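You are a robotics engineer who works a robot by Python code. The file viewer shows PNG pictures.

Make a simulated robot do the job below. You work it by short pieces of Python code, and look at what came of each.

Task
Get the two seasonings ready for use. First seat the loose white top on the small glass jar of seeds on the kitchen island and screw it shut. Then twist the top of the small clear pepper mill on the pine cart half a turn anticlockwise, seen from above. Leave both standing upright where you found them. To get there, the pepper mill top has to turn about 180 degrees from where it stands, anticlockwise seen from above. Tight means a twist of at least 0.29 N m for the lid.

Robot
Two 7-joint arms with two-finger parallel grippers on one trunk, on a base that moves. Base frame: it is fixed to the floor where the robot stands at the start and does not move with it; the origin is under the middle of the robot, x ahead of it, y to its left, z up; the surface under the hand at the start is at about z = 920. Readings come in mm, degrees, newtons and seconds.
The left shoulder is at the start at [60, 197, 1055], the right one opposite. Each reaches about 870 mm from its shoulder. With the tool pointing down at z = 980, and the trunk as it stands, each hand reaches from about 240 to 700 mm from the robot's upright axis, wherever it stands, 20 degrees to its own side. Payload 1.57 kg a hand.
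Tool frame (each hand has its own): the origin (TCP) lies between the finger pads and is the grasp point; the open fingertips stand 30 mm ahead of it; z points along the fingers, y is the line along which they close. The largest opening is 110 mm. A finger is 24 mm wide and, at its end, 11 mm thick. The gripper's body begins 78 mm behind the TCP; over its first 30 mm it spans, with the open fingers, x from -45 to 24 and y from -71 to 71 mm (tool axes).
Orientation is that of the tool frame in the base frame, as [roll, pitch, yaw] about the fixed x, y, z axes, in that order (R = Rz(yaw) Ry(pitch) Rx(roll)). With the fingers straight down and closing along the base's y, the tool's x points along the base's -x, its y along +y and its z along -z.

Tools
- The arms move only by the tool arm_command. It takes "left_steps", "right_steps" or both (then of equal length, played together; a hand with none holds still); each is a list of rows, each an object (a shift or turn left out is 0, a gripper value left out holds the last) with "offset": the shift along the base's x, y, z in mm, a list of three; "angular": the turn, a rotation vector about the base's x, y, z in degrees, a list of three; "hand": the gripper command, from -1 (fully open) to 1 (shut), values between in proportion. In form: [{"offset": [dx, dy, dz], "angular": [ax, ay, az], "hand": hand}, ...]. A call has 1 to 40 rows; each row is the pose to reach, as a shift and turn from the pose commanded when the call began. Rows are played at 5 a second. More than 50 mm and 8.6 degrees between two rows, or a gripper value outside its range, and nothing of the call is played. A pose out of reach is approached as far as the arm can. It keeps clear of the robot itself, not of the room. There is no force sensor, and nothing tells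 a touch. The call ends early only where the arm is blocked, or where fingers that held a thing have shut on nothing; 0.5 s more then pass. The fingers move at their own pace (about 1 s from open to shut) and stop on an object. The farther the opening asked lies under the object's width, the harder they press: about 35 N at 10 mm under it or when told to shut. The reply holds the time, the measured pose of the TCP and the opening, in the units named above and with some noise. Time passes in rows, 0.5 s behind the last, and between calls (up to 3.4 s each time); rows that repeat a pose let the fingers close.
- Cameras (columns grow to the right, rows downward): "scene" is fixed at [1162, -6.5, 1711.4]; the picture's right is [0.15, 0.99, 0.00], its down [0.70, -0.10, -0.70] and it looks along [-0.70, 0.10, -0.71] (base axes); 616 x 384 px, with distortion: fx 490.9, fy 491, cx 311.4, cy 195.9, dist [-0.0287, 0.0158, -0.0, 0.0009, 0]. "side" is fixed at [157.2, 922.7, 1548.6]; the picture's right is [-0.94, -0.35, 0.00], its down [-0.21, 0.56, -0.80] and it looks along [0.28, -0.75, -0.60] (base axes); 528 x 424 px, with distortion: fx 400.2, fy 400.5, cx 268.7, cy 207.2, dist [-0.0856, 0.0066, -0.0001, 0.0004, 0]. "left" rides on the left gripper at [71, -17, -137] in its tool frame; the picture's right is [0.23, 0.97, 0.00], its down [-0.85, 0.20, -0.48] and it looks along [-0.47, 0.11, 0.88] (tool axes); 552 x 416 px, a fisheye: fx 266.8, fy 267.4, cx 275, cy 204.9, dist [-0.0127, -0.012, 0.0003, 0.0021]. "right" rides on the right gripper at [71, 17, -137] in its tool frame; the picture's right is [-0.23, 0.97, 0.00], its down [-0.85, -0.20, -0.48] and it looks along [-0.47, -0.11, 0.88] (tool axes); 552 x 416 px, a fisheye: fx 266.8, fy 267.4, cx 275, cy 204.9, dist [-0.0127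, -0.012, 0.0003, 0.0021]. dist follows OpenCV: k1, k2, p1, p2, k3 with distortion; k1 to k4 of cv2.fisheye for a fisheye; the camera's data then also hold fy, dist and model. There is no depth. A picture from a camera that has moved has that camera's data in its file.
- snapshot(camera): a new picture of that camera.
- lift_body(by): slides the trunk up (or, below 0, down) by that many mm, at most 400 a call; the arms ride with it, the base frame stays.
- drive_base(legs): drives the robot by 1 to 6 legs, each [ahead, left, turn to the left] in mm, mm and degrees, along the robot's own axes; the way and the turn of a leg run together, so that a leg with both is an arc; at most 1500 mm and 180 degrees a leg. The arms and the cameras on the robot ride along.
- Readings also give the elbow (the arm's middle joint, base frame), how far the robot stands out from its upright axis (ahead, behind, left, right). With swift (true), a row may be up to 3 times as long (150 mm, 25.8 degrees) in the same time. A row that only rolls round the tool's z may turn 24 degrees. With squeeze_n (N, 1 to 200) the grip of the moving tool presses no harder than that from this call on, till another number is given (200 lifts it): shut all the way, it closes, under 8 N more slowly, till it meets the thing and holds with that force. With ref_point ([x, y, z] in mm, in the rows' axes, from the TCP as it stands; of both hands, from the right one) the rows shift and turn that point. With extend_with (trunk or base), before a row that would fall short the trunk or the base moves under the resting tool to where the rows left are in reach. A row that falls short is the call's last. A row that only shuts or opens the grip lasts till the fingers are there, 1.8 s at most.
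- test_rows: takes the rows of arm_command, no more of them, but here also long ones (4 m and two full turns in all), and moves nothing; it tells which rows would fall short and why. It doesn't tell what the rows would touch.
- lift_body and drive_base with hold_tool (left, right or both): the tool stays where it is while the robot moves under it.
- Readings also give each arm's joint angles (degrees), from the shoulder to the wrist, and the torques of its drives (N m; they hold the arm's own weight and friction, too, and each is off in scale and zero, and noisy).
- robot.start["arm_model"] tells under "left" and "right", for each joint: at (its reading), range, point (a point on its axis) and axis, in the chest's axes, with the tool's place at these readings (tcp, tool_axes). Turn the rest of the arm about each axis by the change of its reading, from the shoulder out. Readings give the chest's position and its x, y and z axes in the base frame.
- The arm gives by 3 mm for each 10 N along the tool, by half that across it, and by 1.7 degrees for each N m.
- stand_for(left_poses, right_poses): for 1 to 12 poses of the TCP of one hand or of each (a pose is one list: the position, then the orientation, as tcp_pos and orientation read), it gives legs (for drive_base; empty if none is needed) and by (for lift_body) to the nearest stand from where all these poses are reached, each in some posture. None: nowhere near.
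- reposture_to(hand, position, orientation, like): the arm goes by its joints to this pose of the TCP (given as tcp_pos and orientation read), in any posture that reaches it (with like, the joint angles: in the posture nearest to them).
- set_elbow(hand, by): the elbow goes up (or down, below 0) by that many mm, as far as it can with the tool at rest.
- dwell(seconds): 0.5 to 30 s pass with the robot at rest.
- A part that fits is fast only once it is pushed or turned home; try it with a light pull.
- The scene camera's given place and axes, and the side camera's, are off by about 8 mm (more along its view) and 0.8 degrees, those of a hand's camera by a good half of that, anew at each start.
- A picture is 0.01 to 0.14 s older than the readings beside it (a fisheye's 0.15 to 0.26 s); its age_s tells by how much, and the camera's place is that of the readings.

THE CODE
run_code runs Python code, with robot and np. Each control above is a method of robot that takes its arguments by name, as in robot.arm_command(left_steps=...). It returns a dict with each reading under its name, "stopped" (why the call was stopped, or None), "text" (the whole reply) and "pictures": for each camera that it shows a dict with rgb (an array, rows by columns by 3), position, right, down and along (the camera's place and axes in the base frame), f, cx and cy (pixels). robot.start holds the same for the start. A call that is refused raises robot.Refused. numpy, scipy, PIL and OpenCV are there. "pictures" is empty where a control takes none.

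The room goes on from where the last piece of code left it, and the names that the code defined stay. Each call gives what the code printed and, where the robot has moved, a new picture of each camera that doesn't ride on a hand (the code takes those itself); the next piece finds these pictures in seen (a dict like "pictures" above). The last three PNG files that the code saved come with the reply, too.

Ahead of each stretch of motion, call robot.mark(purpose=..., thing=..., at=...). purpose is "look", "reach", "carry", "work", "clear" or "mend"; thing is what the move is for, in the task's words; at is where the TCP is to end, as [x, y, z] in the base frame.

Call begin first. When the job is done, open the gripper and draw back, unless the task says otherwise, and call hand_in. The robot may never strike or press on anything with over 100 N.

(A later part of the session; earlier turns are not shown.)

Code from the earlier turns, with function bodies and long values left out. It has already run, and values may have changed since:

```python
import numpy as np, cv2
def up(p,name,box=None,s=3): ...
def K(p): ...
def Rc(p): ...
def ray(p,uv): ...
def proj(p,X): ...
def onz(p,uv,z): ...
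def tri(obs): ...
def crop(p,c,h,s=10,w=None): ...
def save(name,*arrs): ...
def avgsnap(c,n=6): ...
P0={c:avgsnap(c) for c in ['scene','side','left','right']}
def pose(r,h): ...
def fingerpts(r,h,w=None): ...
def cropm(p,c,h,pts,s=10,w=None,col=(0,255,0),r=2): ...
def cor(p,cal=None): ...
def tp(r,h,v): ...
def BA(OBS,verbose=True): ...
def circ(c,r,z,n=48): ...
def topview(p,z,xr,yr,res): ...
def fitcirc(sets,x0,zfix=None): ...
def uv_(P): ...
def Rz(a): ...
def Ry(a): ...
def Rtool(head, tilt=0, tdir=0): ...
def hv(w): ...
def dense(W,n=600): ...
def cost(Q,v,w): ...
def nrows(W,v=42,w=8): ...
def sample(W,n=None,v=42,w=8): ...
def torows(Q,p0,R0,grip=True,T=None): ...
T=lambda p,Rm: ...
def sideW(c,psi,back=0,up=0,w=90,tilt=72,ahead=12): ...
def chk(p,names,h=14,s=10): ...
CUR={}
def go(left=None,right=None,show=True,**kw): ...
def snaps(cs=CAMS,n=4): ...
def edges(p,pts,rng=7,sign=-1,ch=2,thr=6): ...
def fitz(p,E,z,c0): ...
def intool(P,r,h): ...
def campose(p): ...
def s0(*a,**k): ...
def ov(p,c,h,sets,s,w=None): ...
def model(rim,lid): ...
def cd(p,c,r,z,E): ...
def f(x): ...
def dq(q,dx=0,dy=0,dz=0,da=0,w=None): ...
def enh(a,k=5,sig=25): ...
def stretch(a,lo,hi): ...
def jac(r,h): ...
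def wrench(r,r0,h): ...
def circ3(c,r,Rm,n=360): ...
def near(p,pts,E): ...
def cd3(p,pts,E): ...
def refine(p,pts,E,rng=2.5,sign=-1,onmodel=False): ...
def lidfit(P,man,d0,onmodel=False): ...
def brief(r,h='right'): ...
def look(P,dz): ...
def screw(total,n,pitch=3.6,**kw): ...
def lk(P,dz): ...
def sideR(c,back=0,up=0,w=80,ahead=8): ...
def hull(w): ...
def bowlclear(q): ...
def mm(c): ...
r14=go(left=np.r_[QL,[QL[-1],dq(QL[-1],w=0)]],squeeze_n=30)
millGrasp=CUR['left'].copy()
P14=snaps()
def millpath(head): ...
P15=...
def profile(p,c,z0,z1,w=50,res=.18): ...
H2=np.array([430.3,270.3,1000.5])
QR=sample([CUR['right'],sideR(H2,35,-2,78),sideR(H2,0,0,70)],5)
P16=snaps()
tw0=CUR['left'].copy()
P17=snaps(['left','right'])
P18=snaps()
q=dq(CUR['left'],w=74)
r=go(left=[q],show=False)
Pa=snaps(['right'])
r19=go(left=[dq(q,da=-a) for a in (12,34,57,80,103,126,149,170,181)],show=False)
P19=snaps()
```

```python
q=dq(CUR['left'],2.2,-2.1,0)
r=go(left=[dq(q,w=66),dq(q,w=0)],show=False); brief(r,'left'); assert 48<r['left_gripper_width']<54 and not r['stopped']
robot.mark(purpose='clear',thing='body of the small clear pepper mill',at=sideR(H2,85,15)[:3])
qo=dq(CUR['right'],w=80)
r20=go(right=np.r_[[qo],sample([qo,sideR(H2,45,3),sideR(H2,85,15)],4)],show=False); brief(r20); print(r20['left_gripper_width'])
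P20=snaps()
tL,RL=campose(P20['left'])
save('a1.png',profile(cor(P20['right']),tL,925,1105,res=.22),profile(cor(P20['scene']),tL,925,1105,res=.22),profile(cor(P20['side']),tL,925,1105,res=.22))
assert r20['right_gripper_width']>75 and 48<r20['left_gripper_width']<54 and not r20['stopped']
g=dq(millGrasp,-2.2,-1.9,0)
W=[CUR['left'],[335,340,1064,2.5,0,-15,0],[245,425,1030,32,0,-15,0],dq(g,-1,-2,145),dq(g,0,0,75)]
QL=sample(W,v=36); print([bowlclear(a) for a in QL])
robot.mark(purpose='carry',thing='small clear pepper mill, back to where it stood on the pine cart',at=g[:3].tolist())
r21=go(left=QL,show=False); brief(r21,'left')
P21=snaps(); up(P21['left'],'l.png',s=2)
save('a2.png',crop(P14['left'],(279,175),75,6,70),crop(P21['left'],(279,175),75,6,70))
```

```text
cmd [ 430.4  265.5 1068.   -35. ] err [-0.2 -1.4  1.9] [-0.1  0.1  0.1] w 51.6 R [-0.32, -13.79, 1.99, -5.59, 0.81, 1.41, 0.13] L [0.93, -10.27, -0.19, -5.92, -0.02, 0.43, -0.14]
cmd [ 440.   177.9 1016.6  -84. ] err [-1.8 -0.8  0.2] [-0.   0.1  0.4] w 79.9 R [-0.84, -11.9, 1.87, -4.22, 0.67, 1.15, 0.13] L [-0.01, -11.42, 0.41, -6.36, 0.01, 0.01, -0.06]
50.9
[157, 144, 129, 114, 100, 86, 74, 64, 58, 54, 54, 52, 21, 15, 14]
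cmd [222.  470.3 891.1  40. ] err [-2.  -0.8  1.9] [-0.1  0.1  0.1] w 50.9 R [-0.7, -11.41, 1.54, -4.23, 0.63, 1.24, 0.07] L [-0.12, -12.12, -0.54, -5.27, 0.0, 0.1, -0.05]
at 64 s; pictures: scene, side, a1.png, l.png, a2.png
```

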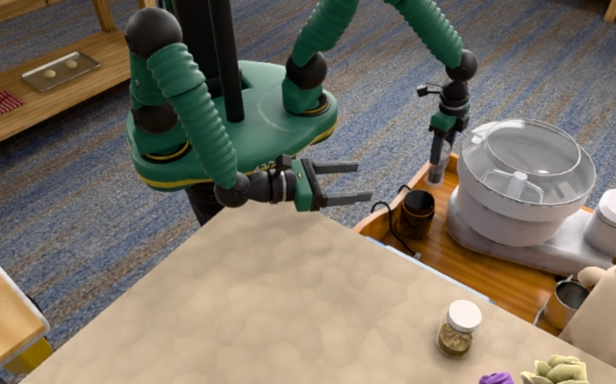

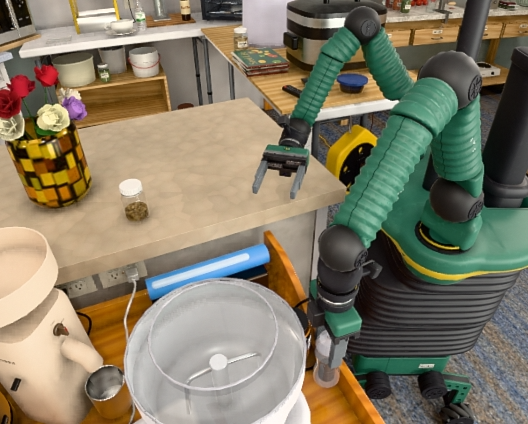

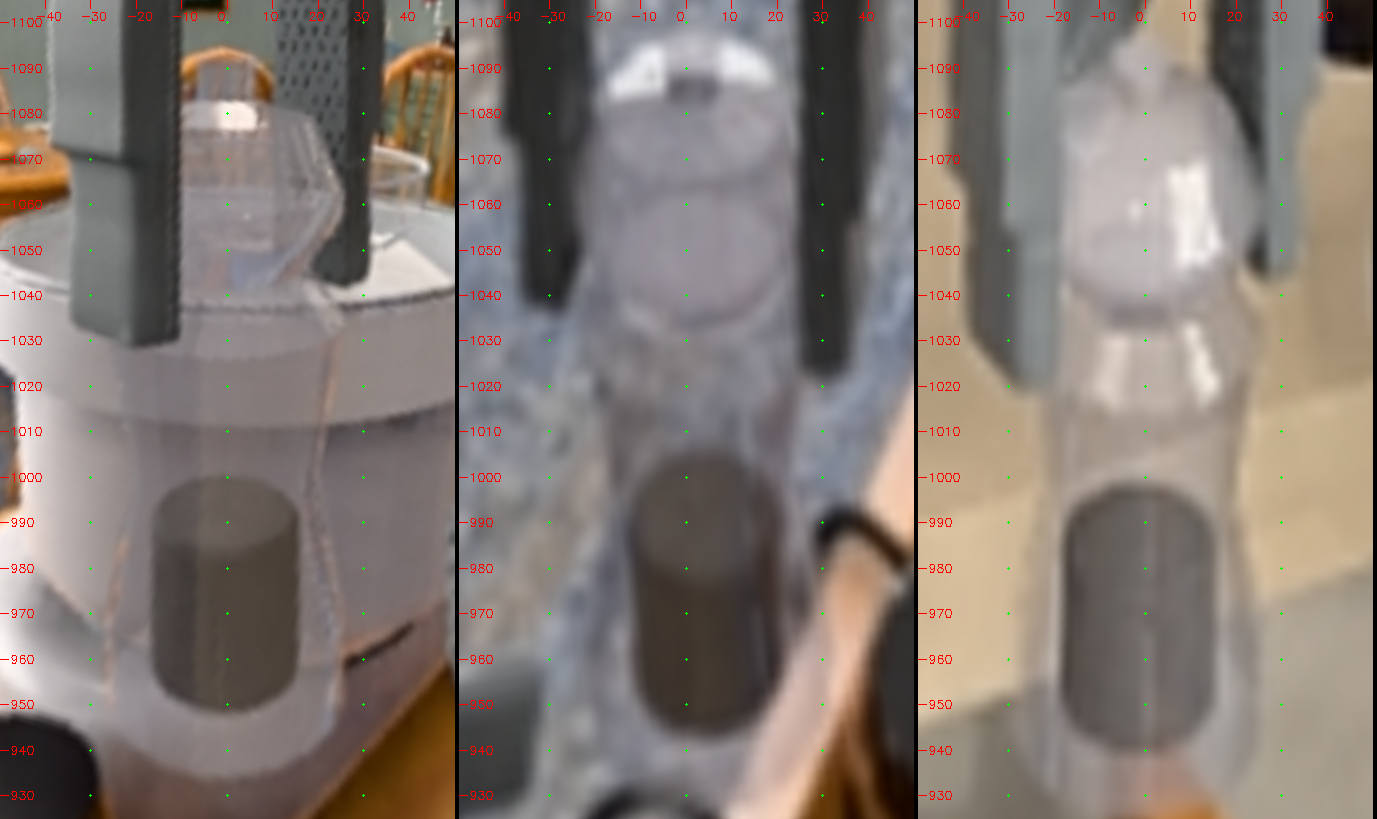

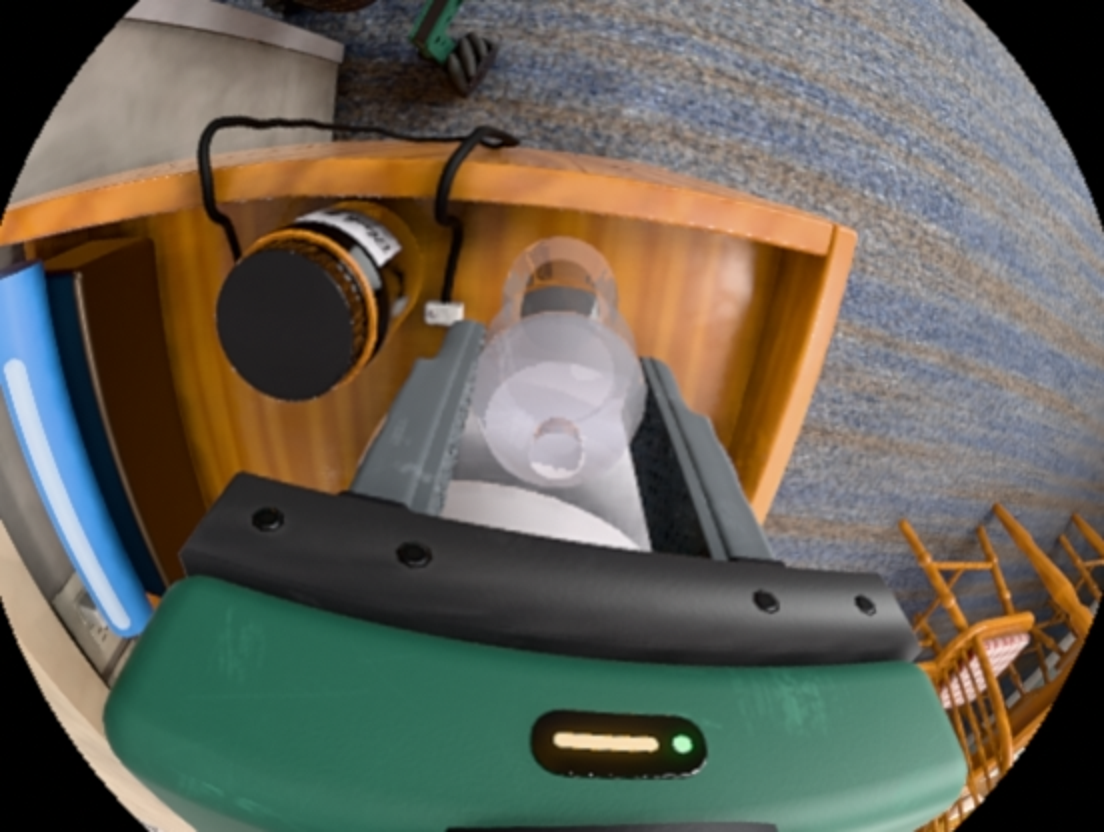

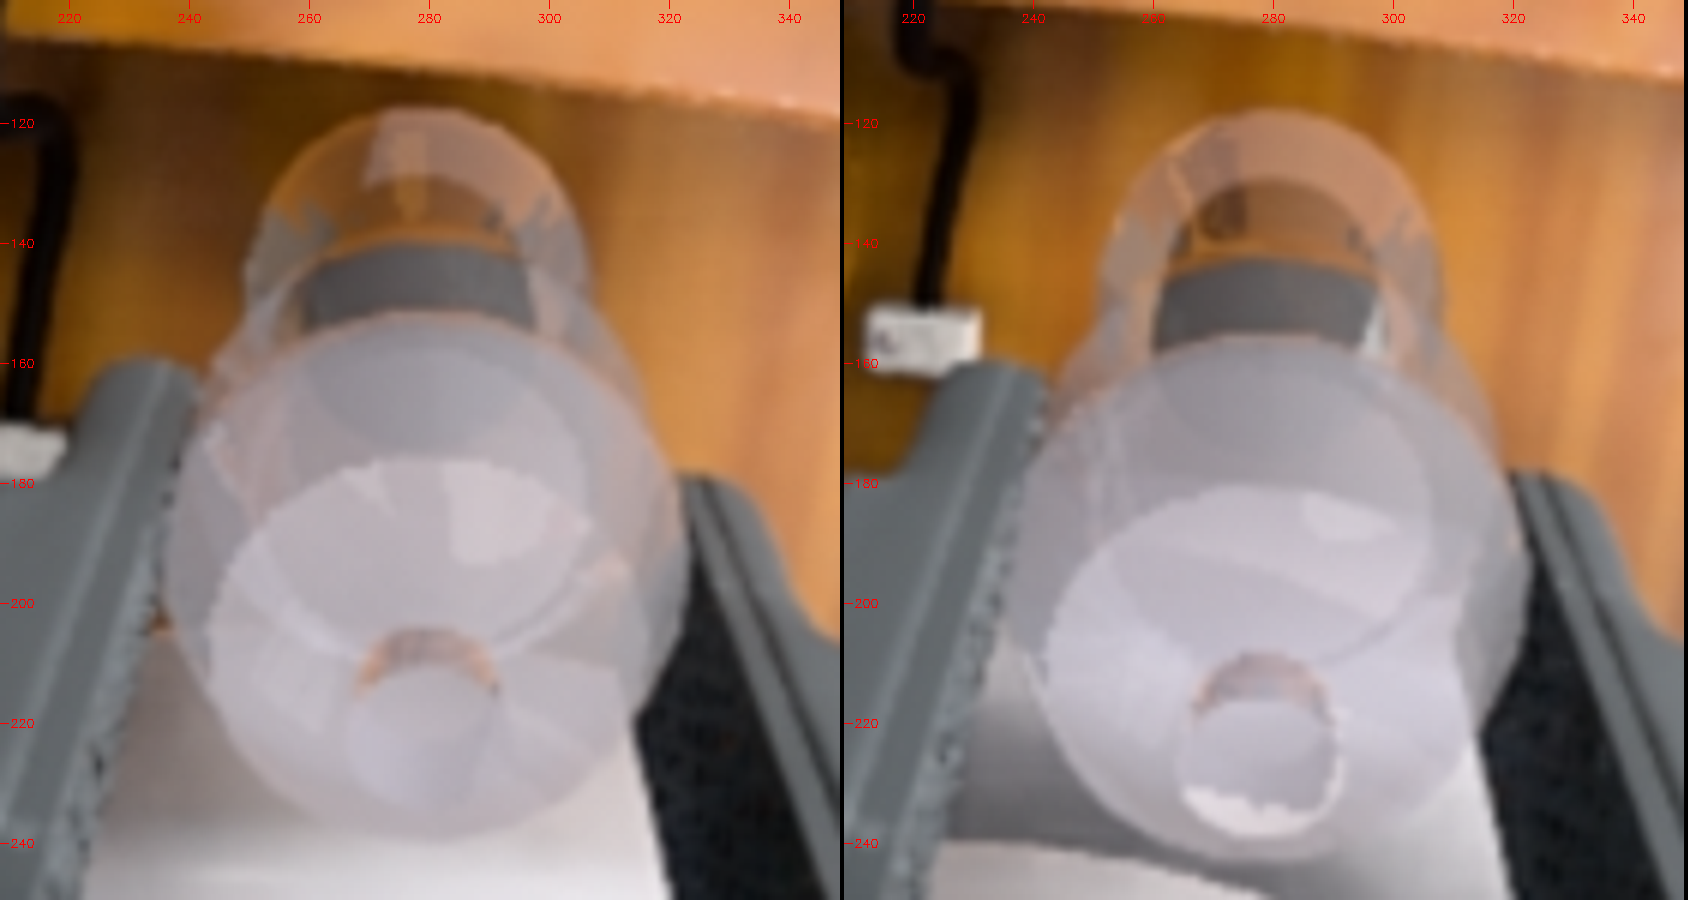

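```python
g=dq(millGrasp,0,-1.5,0)
robot.mark(purpose='carry',thing='small clear pepper mill, back to where it stood on the pine cart',at=g[:3].tolist())
r22=go(left=[dq(g,dz=z) for z in (62,40,20,8,2,0)],show=False); brief(r22,'left'); print(r14['left_joint torques'],r14['left_tcp_pos'],r22['left_tcp_pos'])
P22=snaps()
save('a1.png',crop(P14['left'],(270,165),75,6,75),crop(P22['left'],(270,165),75,6,75))
save('a2.png',crop(P14['side'],(322,380),30,12,25),crop(P22['side'],(322,380),30,12,25))
```

```text
cmd [224.2 470.7 816.1  40. ] err [-0.2 -1.1  2.8] [-0.1  0.1  0.1] w 50.9 R [-0.7, -11.22, 1.56, -4.26, 0.63, 1.24, 0.06] L [0.46, -13.01, -0.37, -3.64, 0.09, -0.09, -0.07]
[-0.11, -12.85, -0.28, -3.83, -0.02, 0.03, -0.05] [224.0, 470.9, 818.3] [224.0, 469.6, 818.9]
at 66 s; pictures: scene, side, a1.png, a2.png
```

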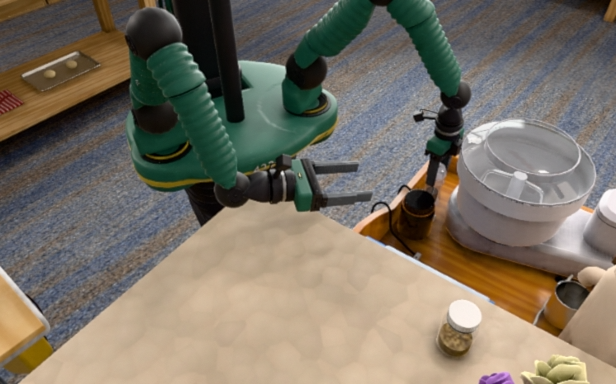

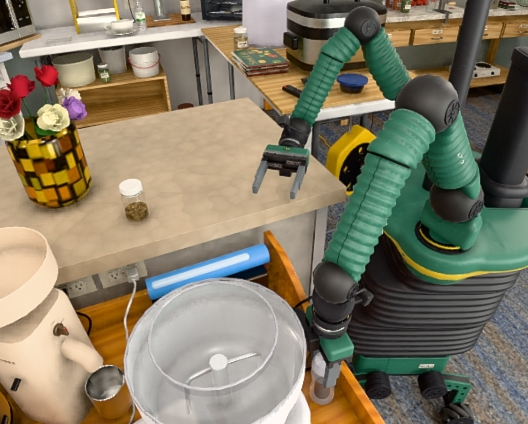

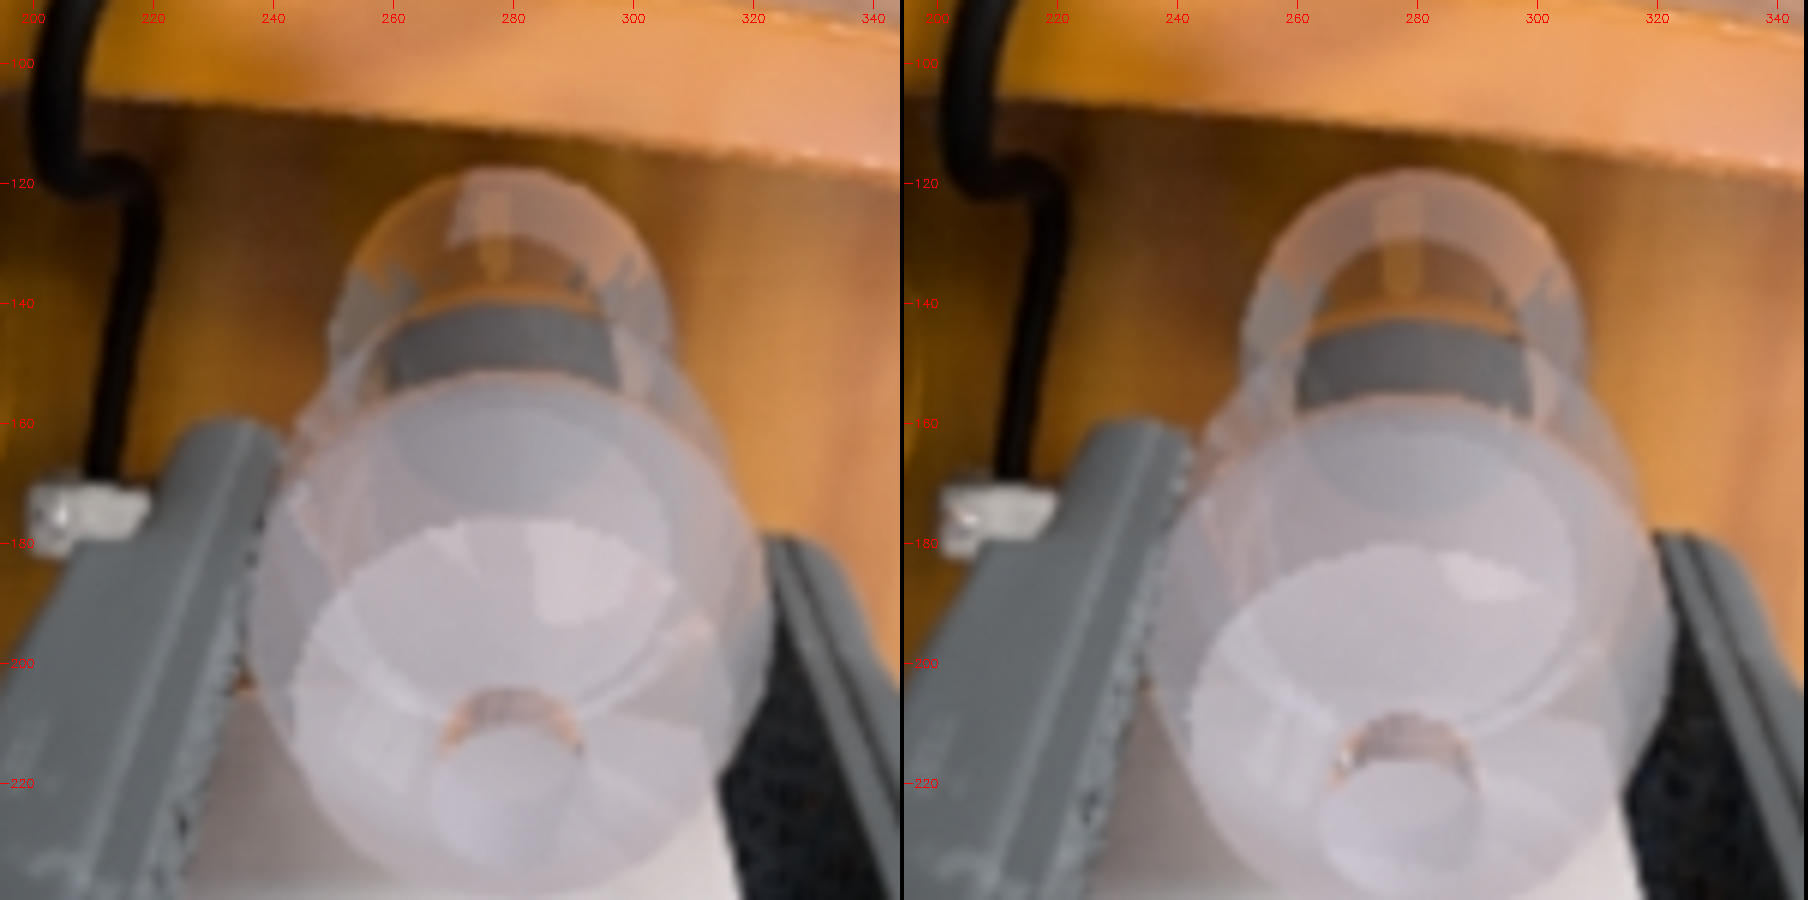

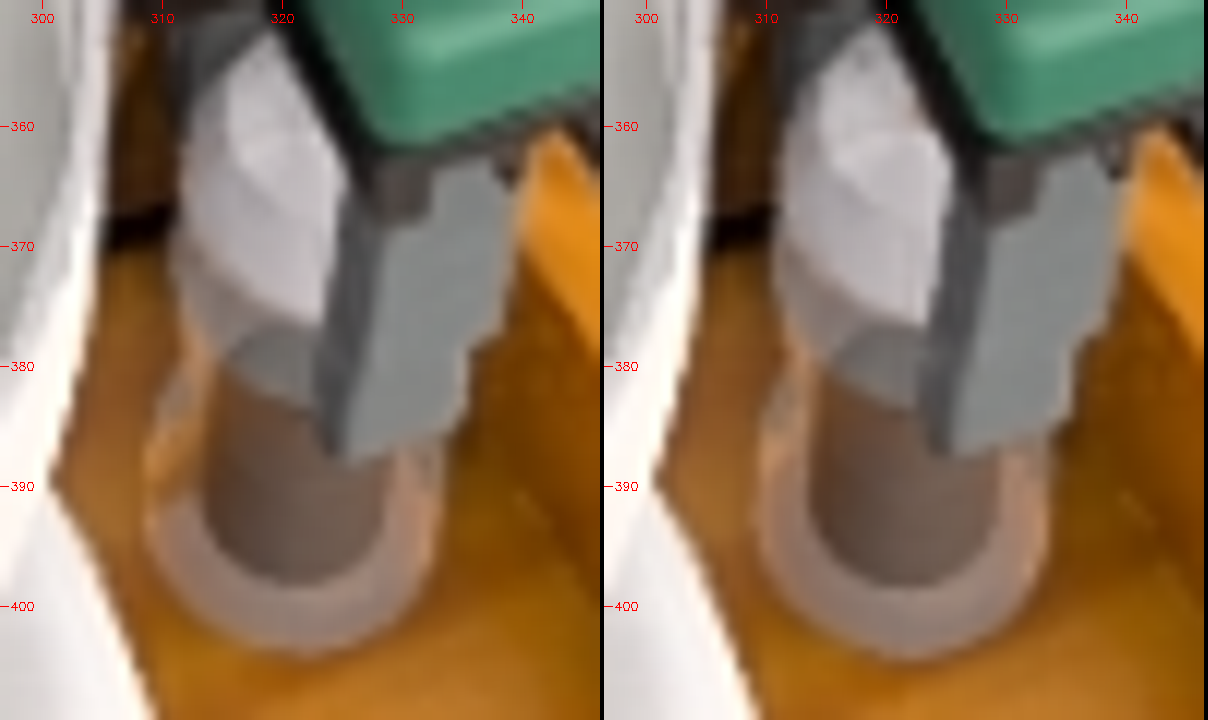

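```python
qo=dq(CUR['left'],w=78)
robot.mark(purpose='clear',thing='small clear pepper mill',at=dq(qo,-8,-8,190)[:3].tolist())
QL=np.r_[[qo],sample([qo,dq(qo,-1,-1,70),dq(qo,-8,-8,190)],v=38)]
r23=go(left=QL)
P23=snaps()
save('a1.png',crop(P0['side'],(322,378),32,10,22),crop(P23['side'],(322,378),32,10,22),crop(P0['scene'],(432,185),32,10,22),crop(P23['scene'],(432,185),32,10,22))
save('a2.png',crop(P0['side'],(134,200),28,10,22),crop(P23['side'],(134,200),28,10,22),crop(P23['right'],(522,128),50,6,30),crop(P23['left'],(275,135),50,6,50))
def dd(a,b): return np.clip(3*np.abs(a['rgb'].astype(float)-b['rgb']),0,255).astype(np.uint8)
save('a3.png',dd(P0['scene'],P23['scene']),dd(P0['side'],P23['side']))
```

```text
t: 68.9
left_tcp_pos: [216.2, 461.1, 1007.7]
left_orientation: [-179.9, -0.2, -139.9]
left_gripper_width: 78.2
left_joint angles: [30.8, 7.7, -11.6, 108.7, 1.7, 63.9, -23.2]
left_joint torques: [0.89, -8.82, -0.49, -5.29, 0.03, -0.07, -0.1]
left_elbow: [82.4, 197.9, 1356.2]
right_tcp_pos: [437.3, 177.5, 1016.7]
right_orientation: [-179.5, -81.8, 95.6]
right_gripper_width: 79.9
right_joint angles: [-1.3, 26.9, 10.6, 128.0, 107.5, 68.2, 22.8]
right_joint torques: [-0.68, -11.37, 1.64, -3.97, 0.61, 1.19, 0.06]
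right_elbow: [333.9, -167.3, 1316.7]
left joints allow a turn about the tool's z of: [150.0, -200.0]
trunk travel left (down, up): [-550.0, 440.0]
robot x, y, heading: [52.0, -72.6, 19.8]
stands out: [506.0, 322.0, 504.0, 295.0]
chest position: [51.6, -69.0, 1054.5]
chest axes: [[0.9393, 0.3432, -0.0017], [-0.3432, 0.9393, -0.001], [0.0013, 0.0016, 1.0]]
left err [ 0.  -1.6  1.6] [-0.2  0.1  0.1]
right err [-2.7 -0.4  0.1] [-0.2  0.   0.1]
at 69 s; pictures: scene, side, a1.png, a2.png, a3.png
```

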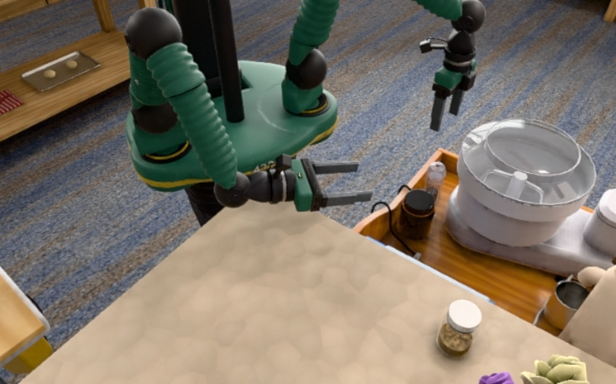

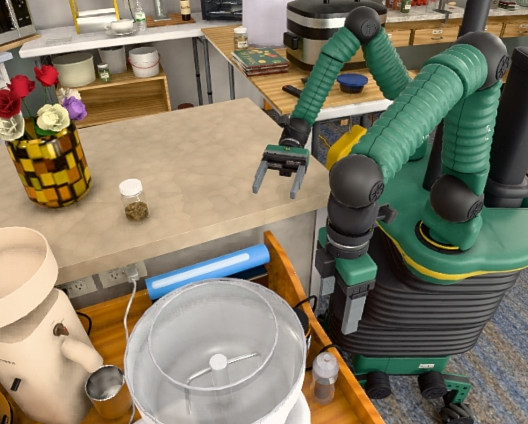

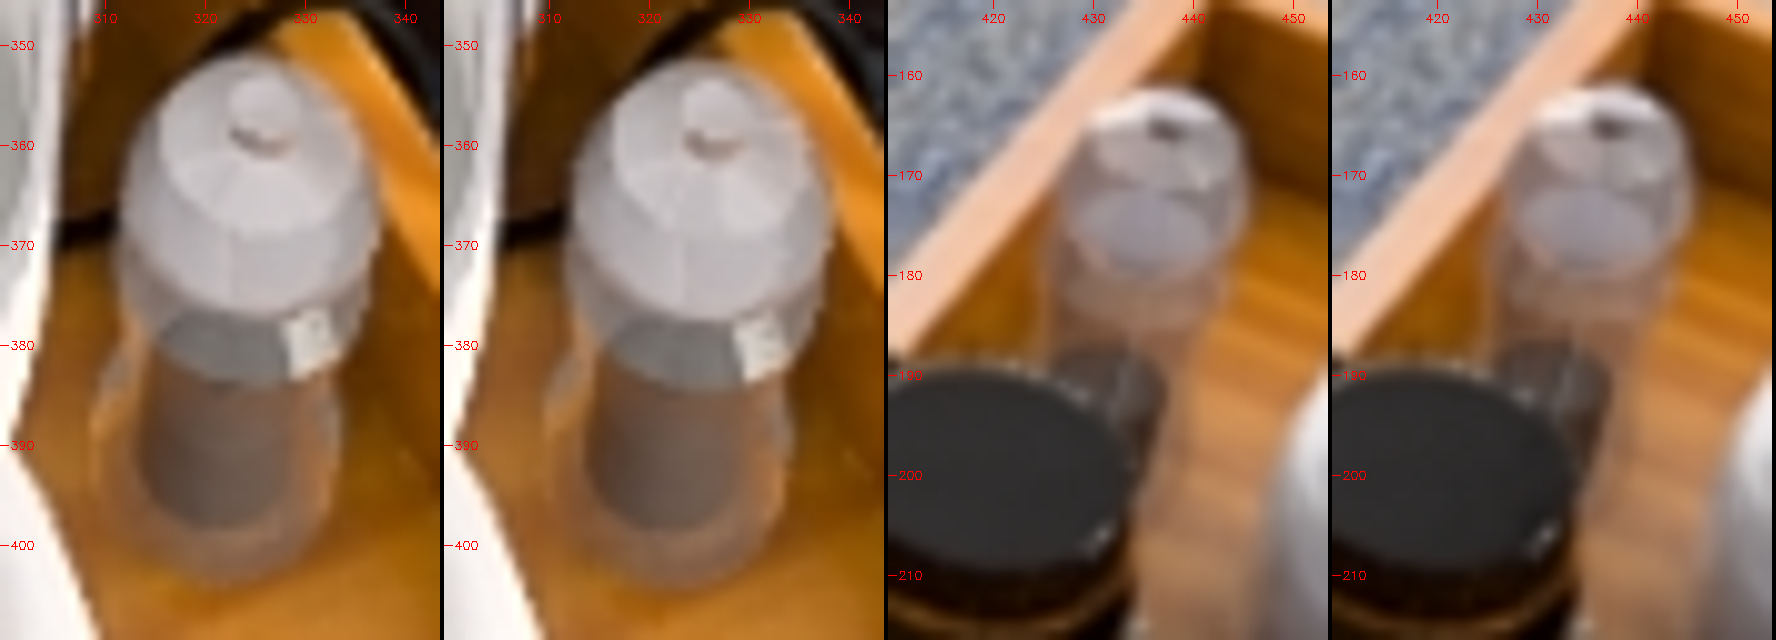

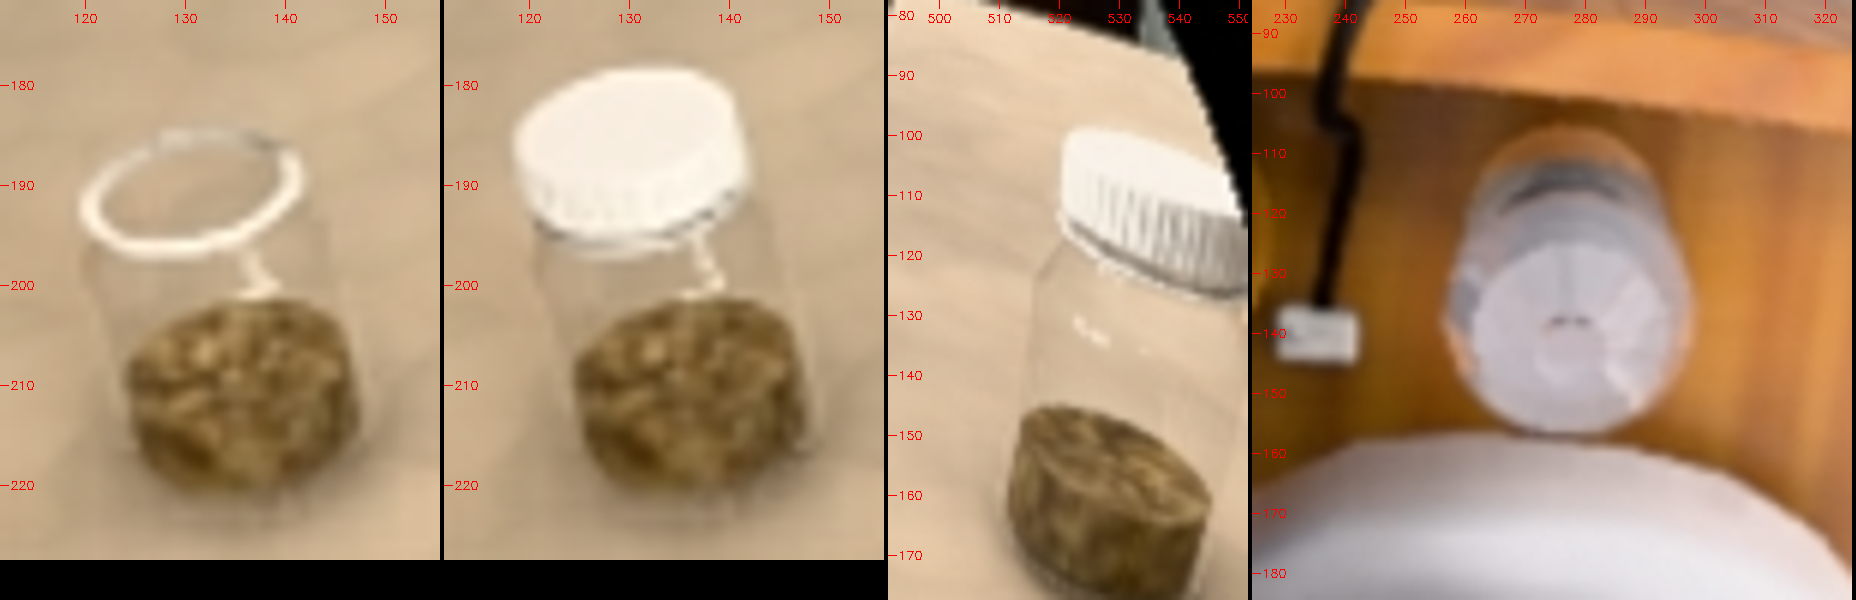

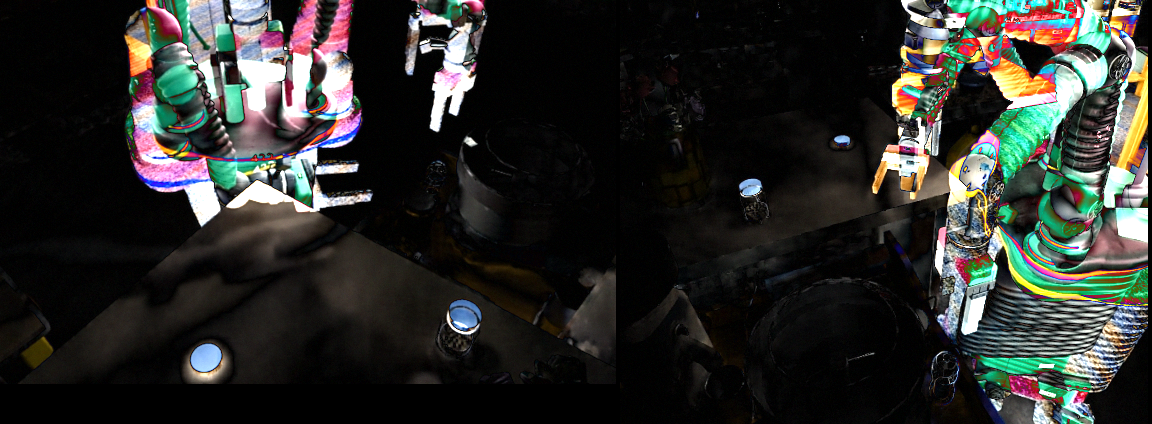

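Request:
hand_in()

```text
Handed in.
```

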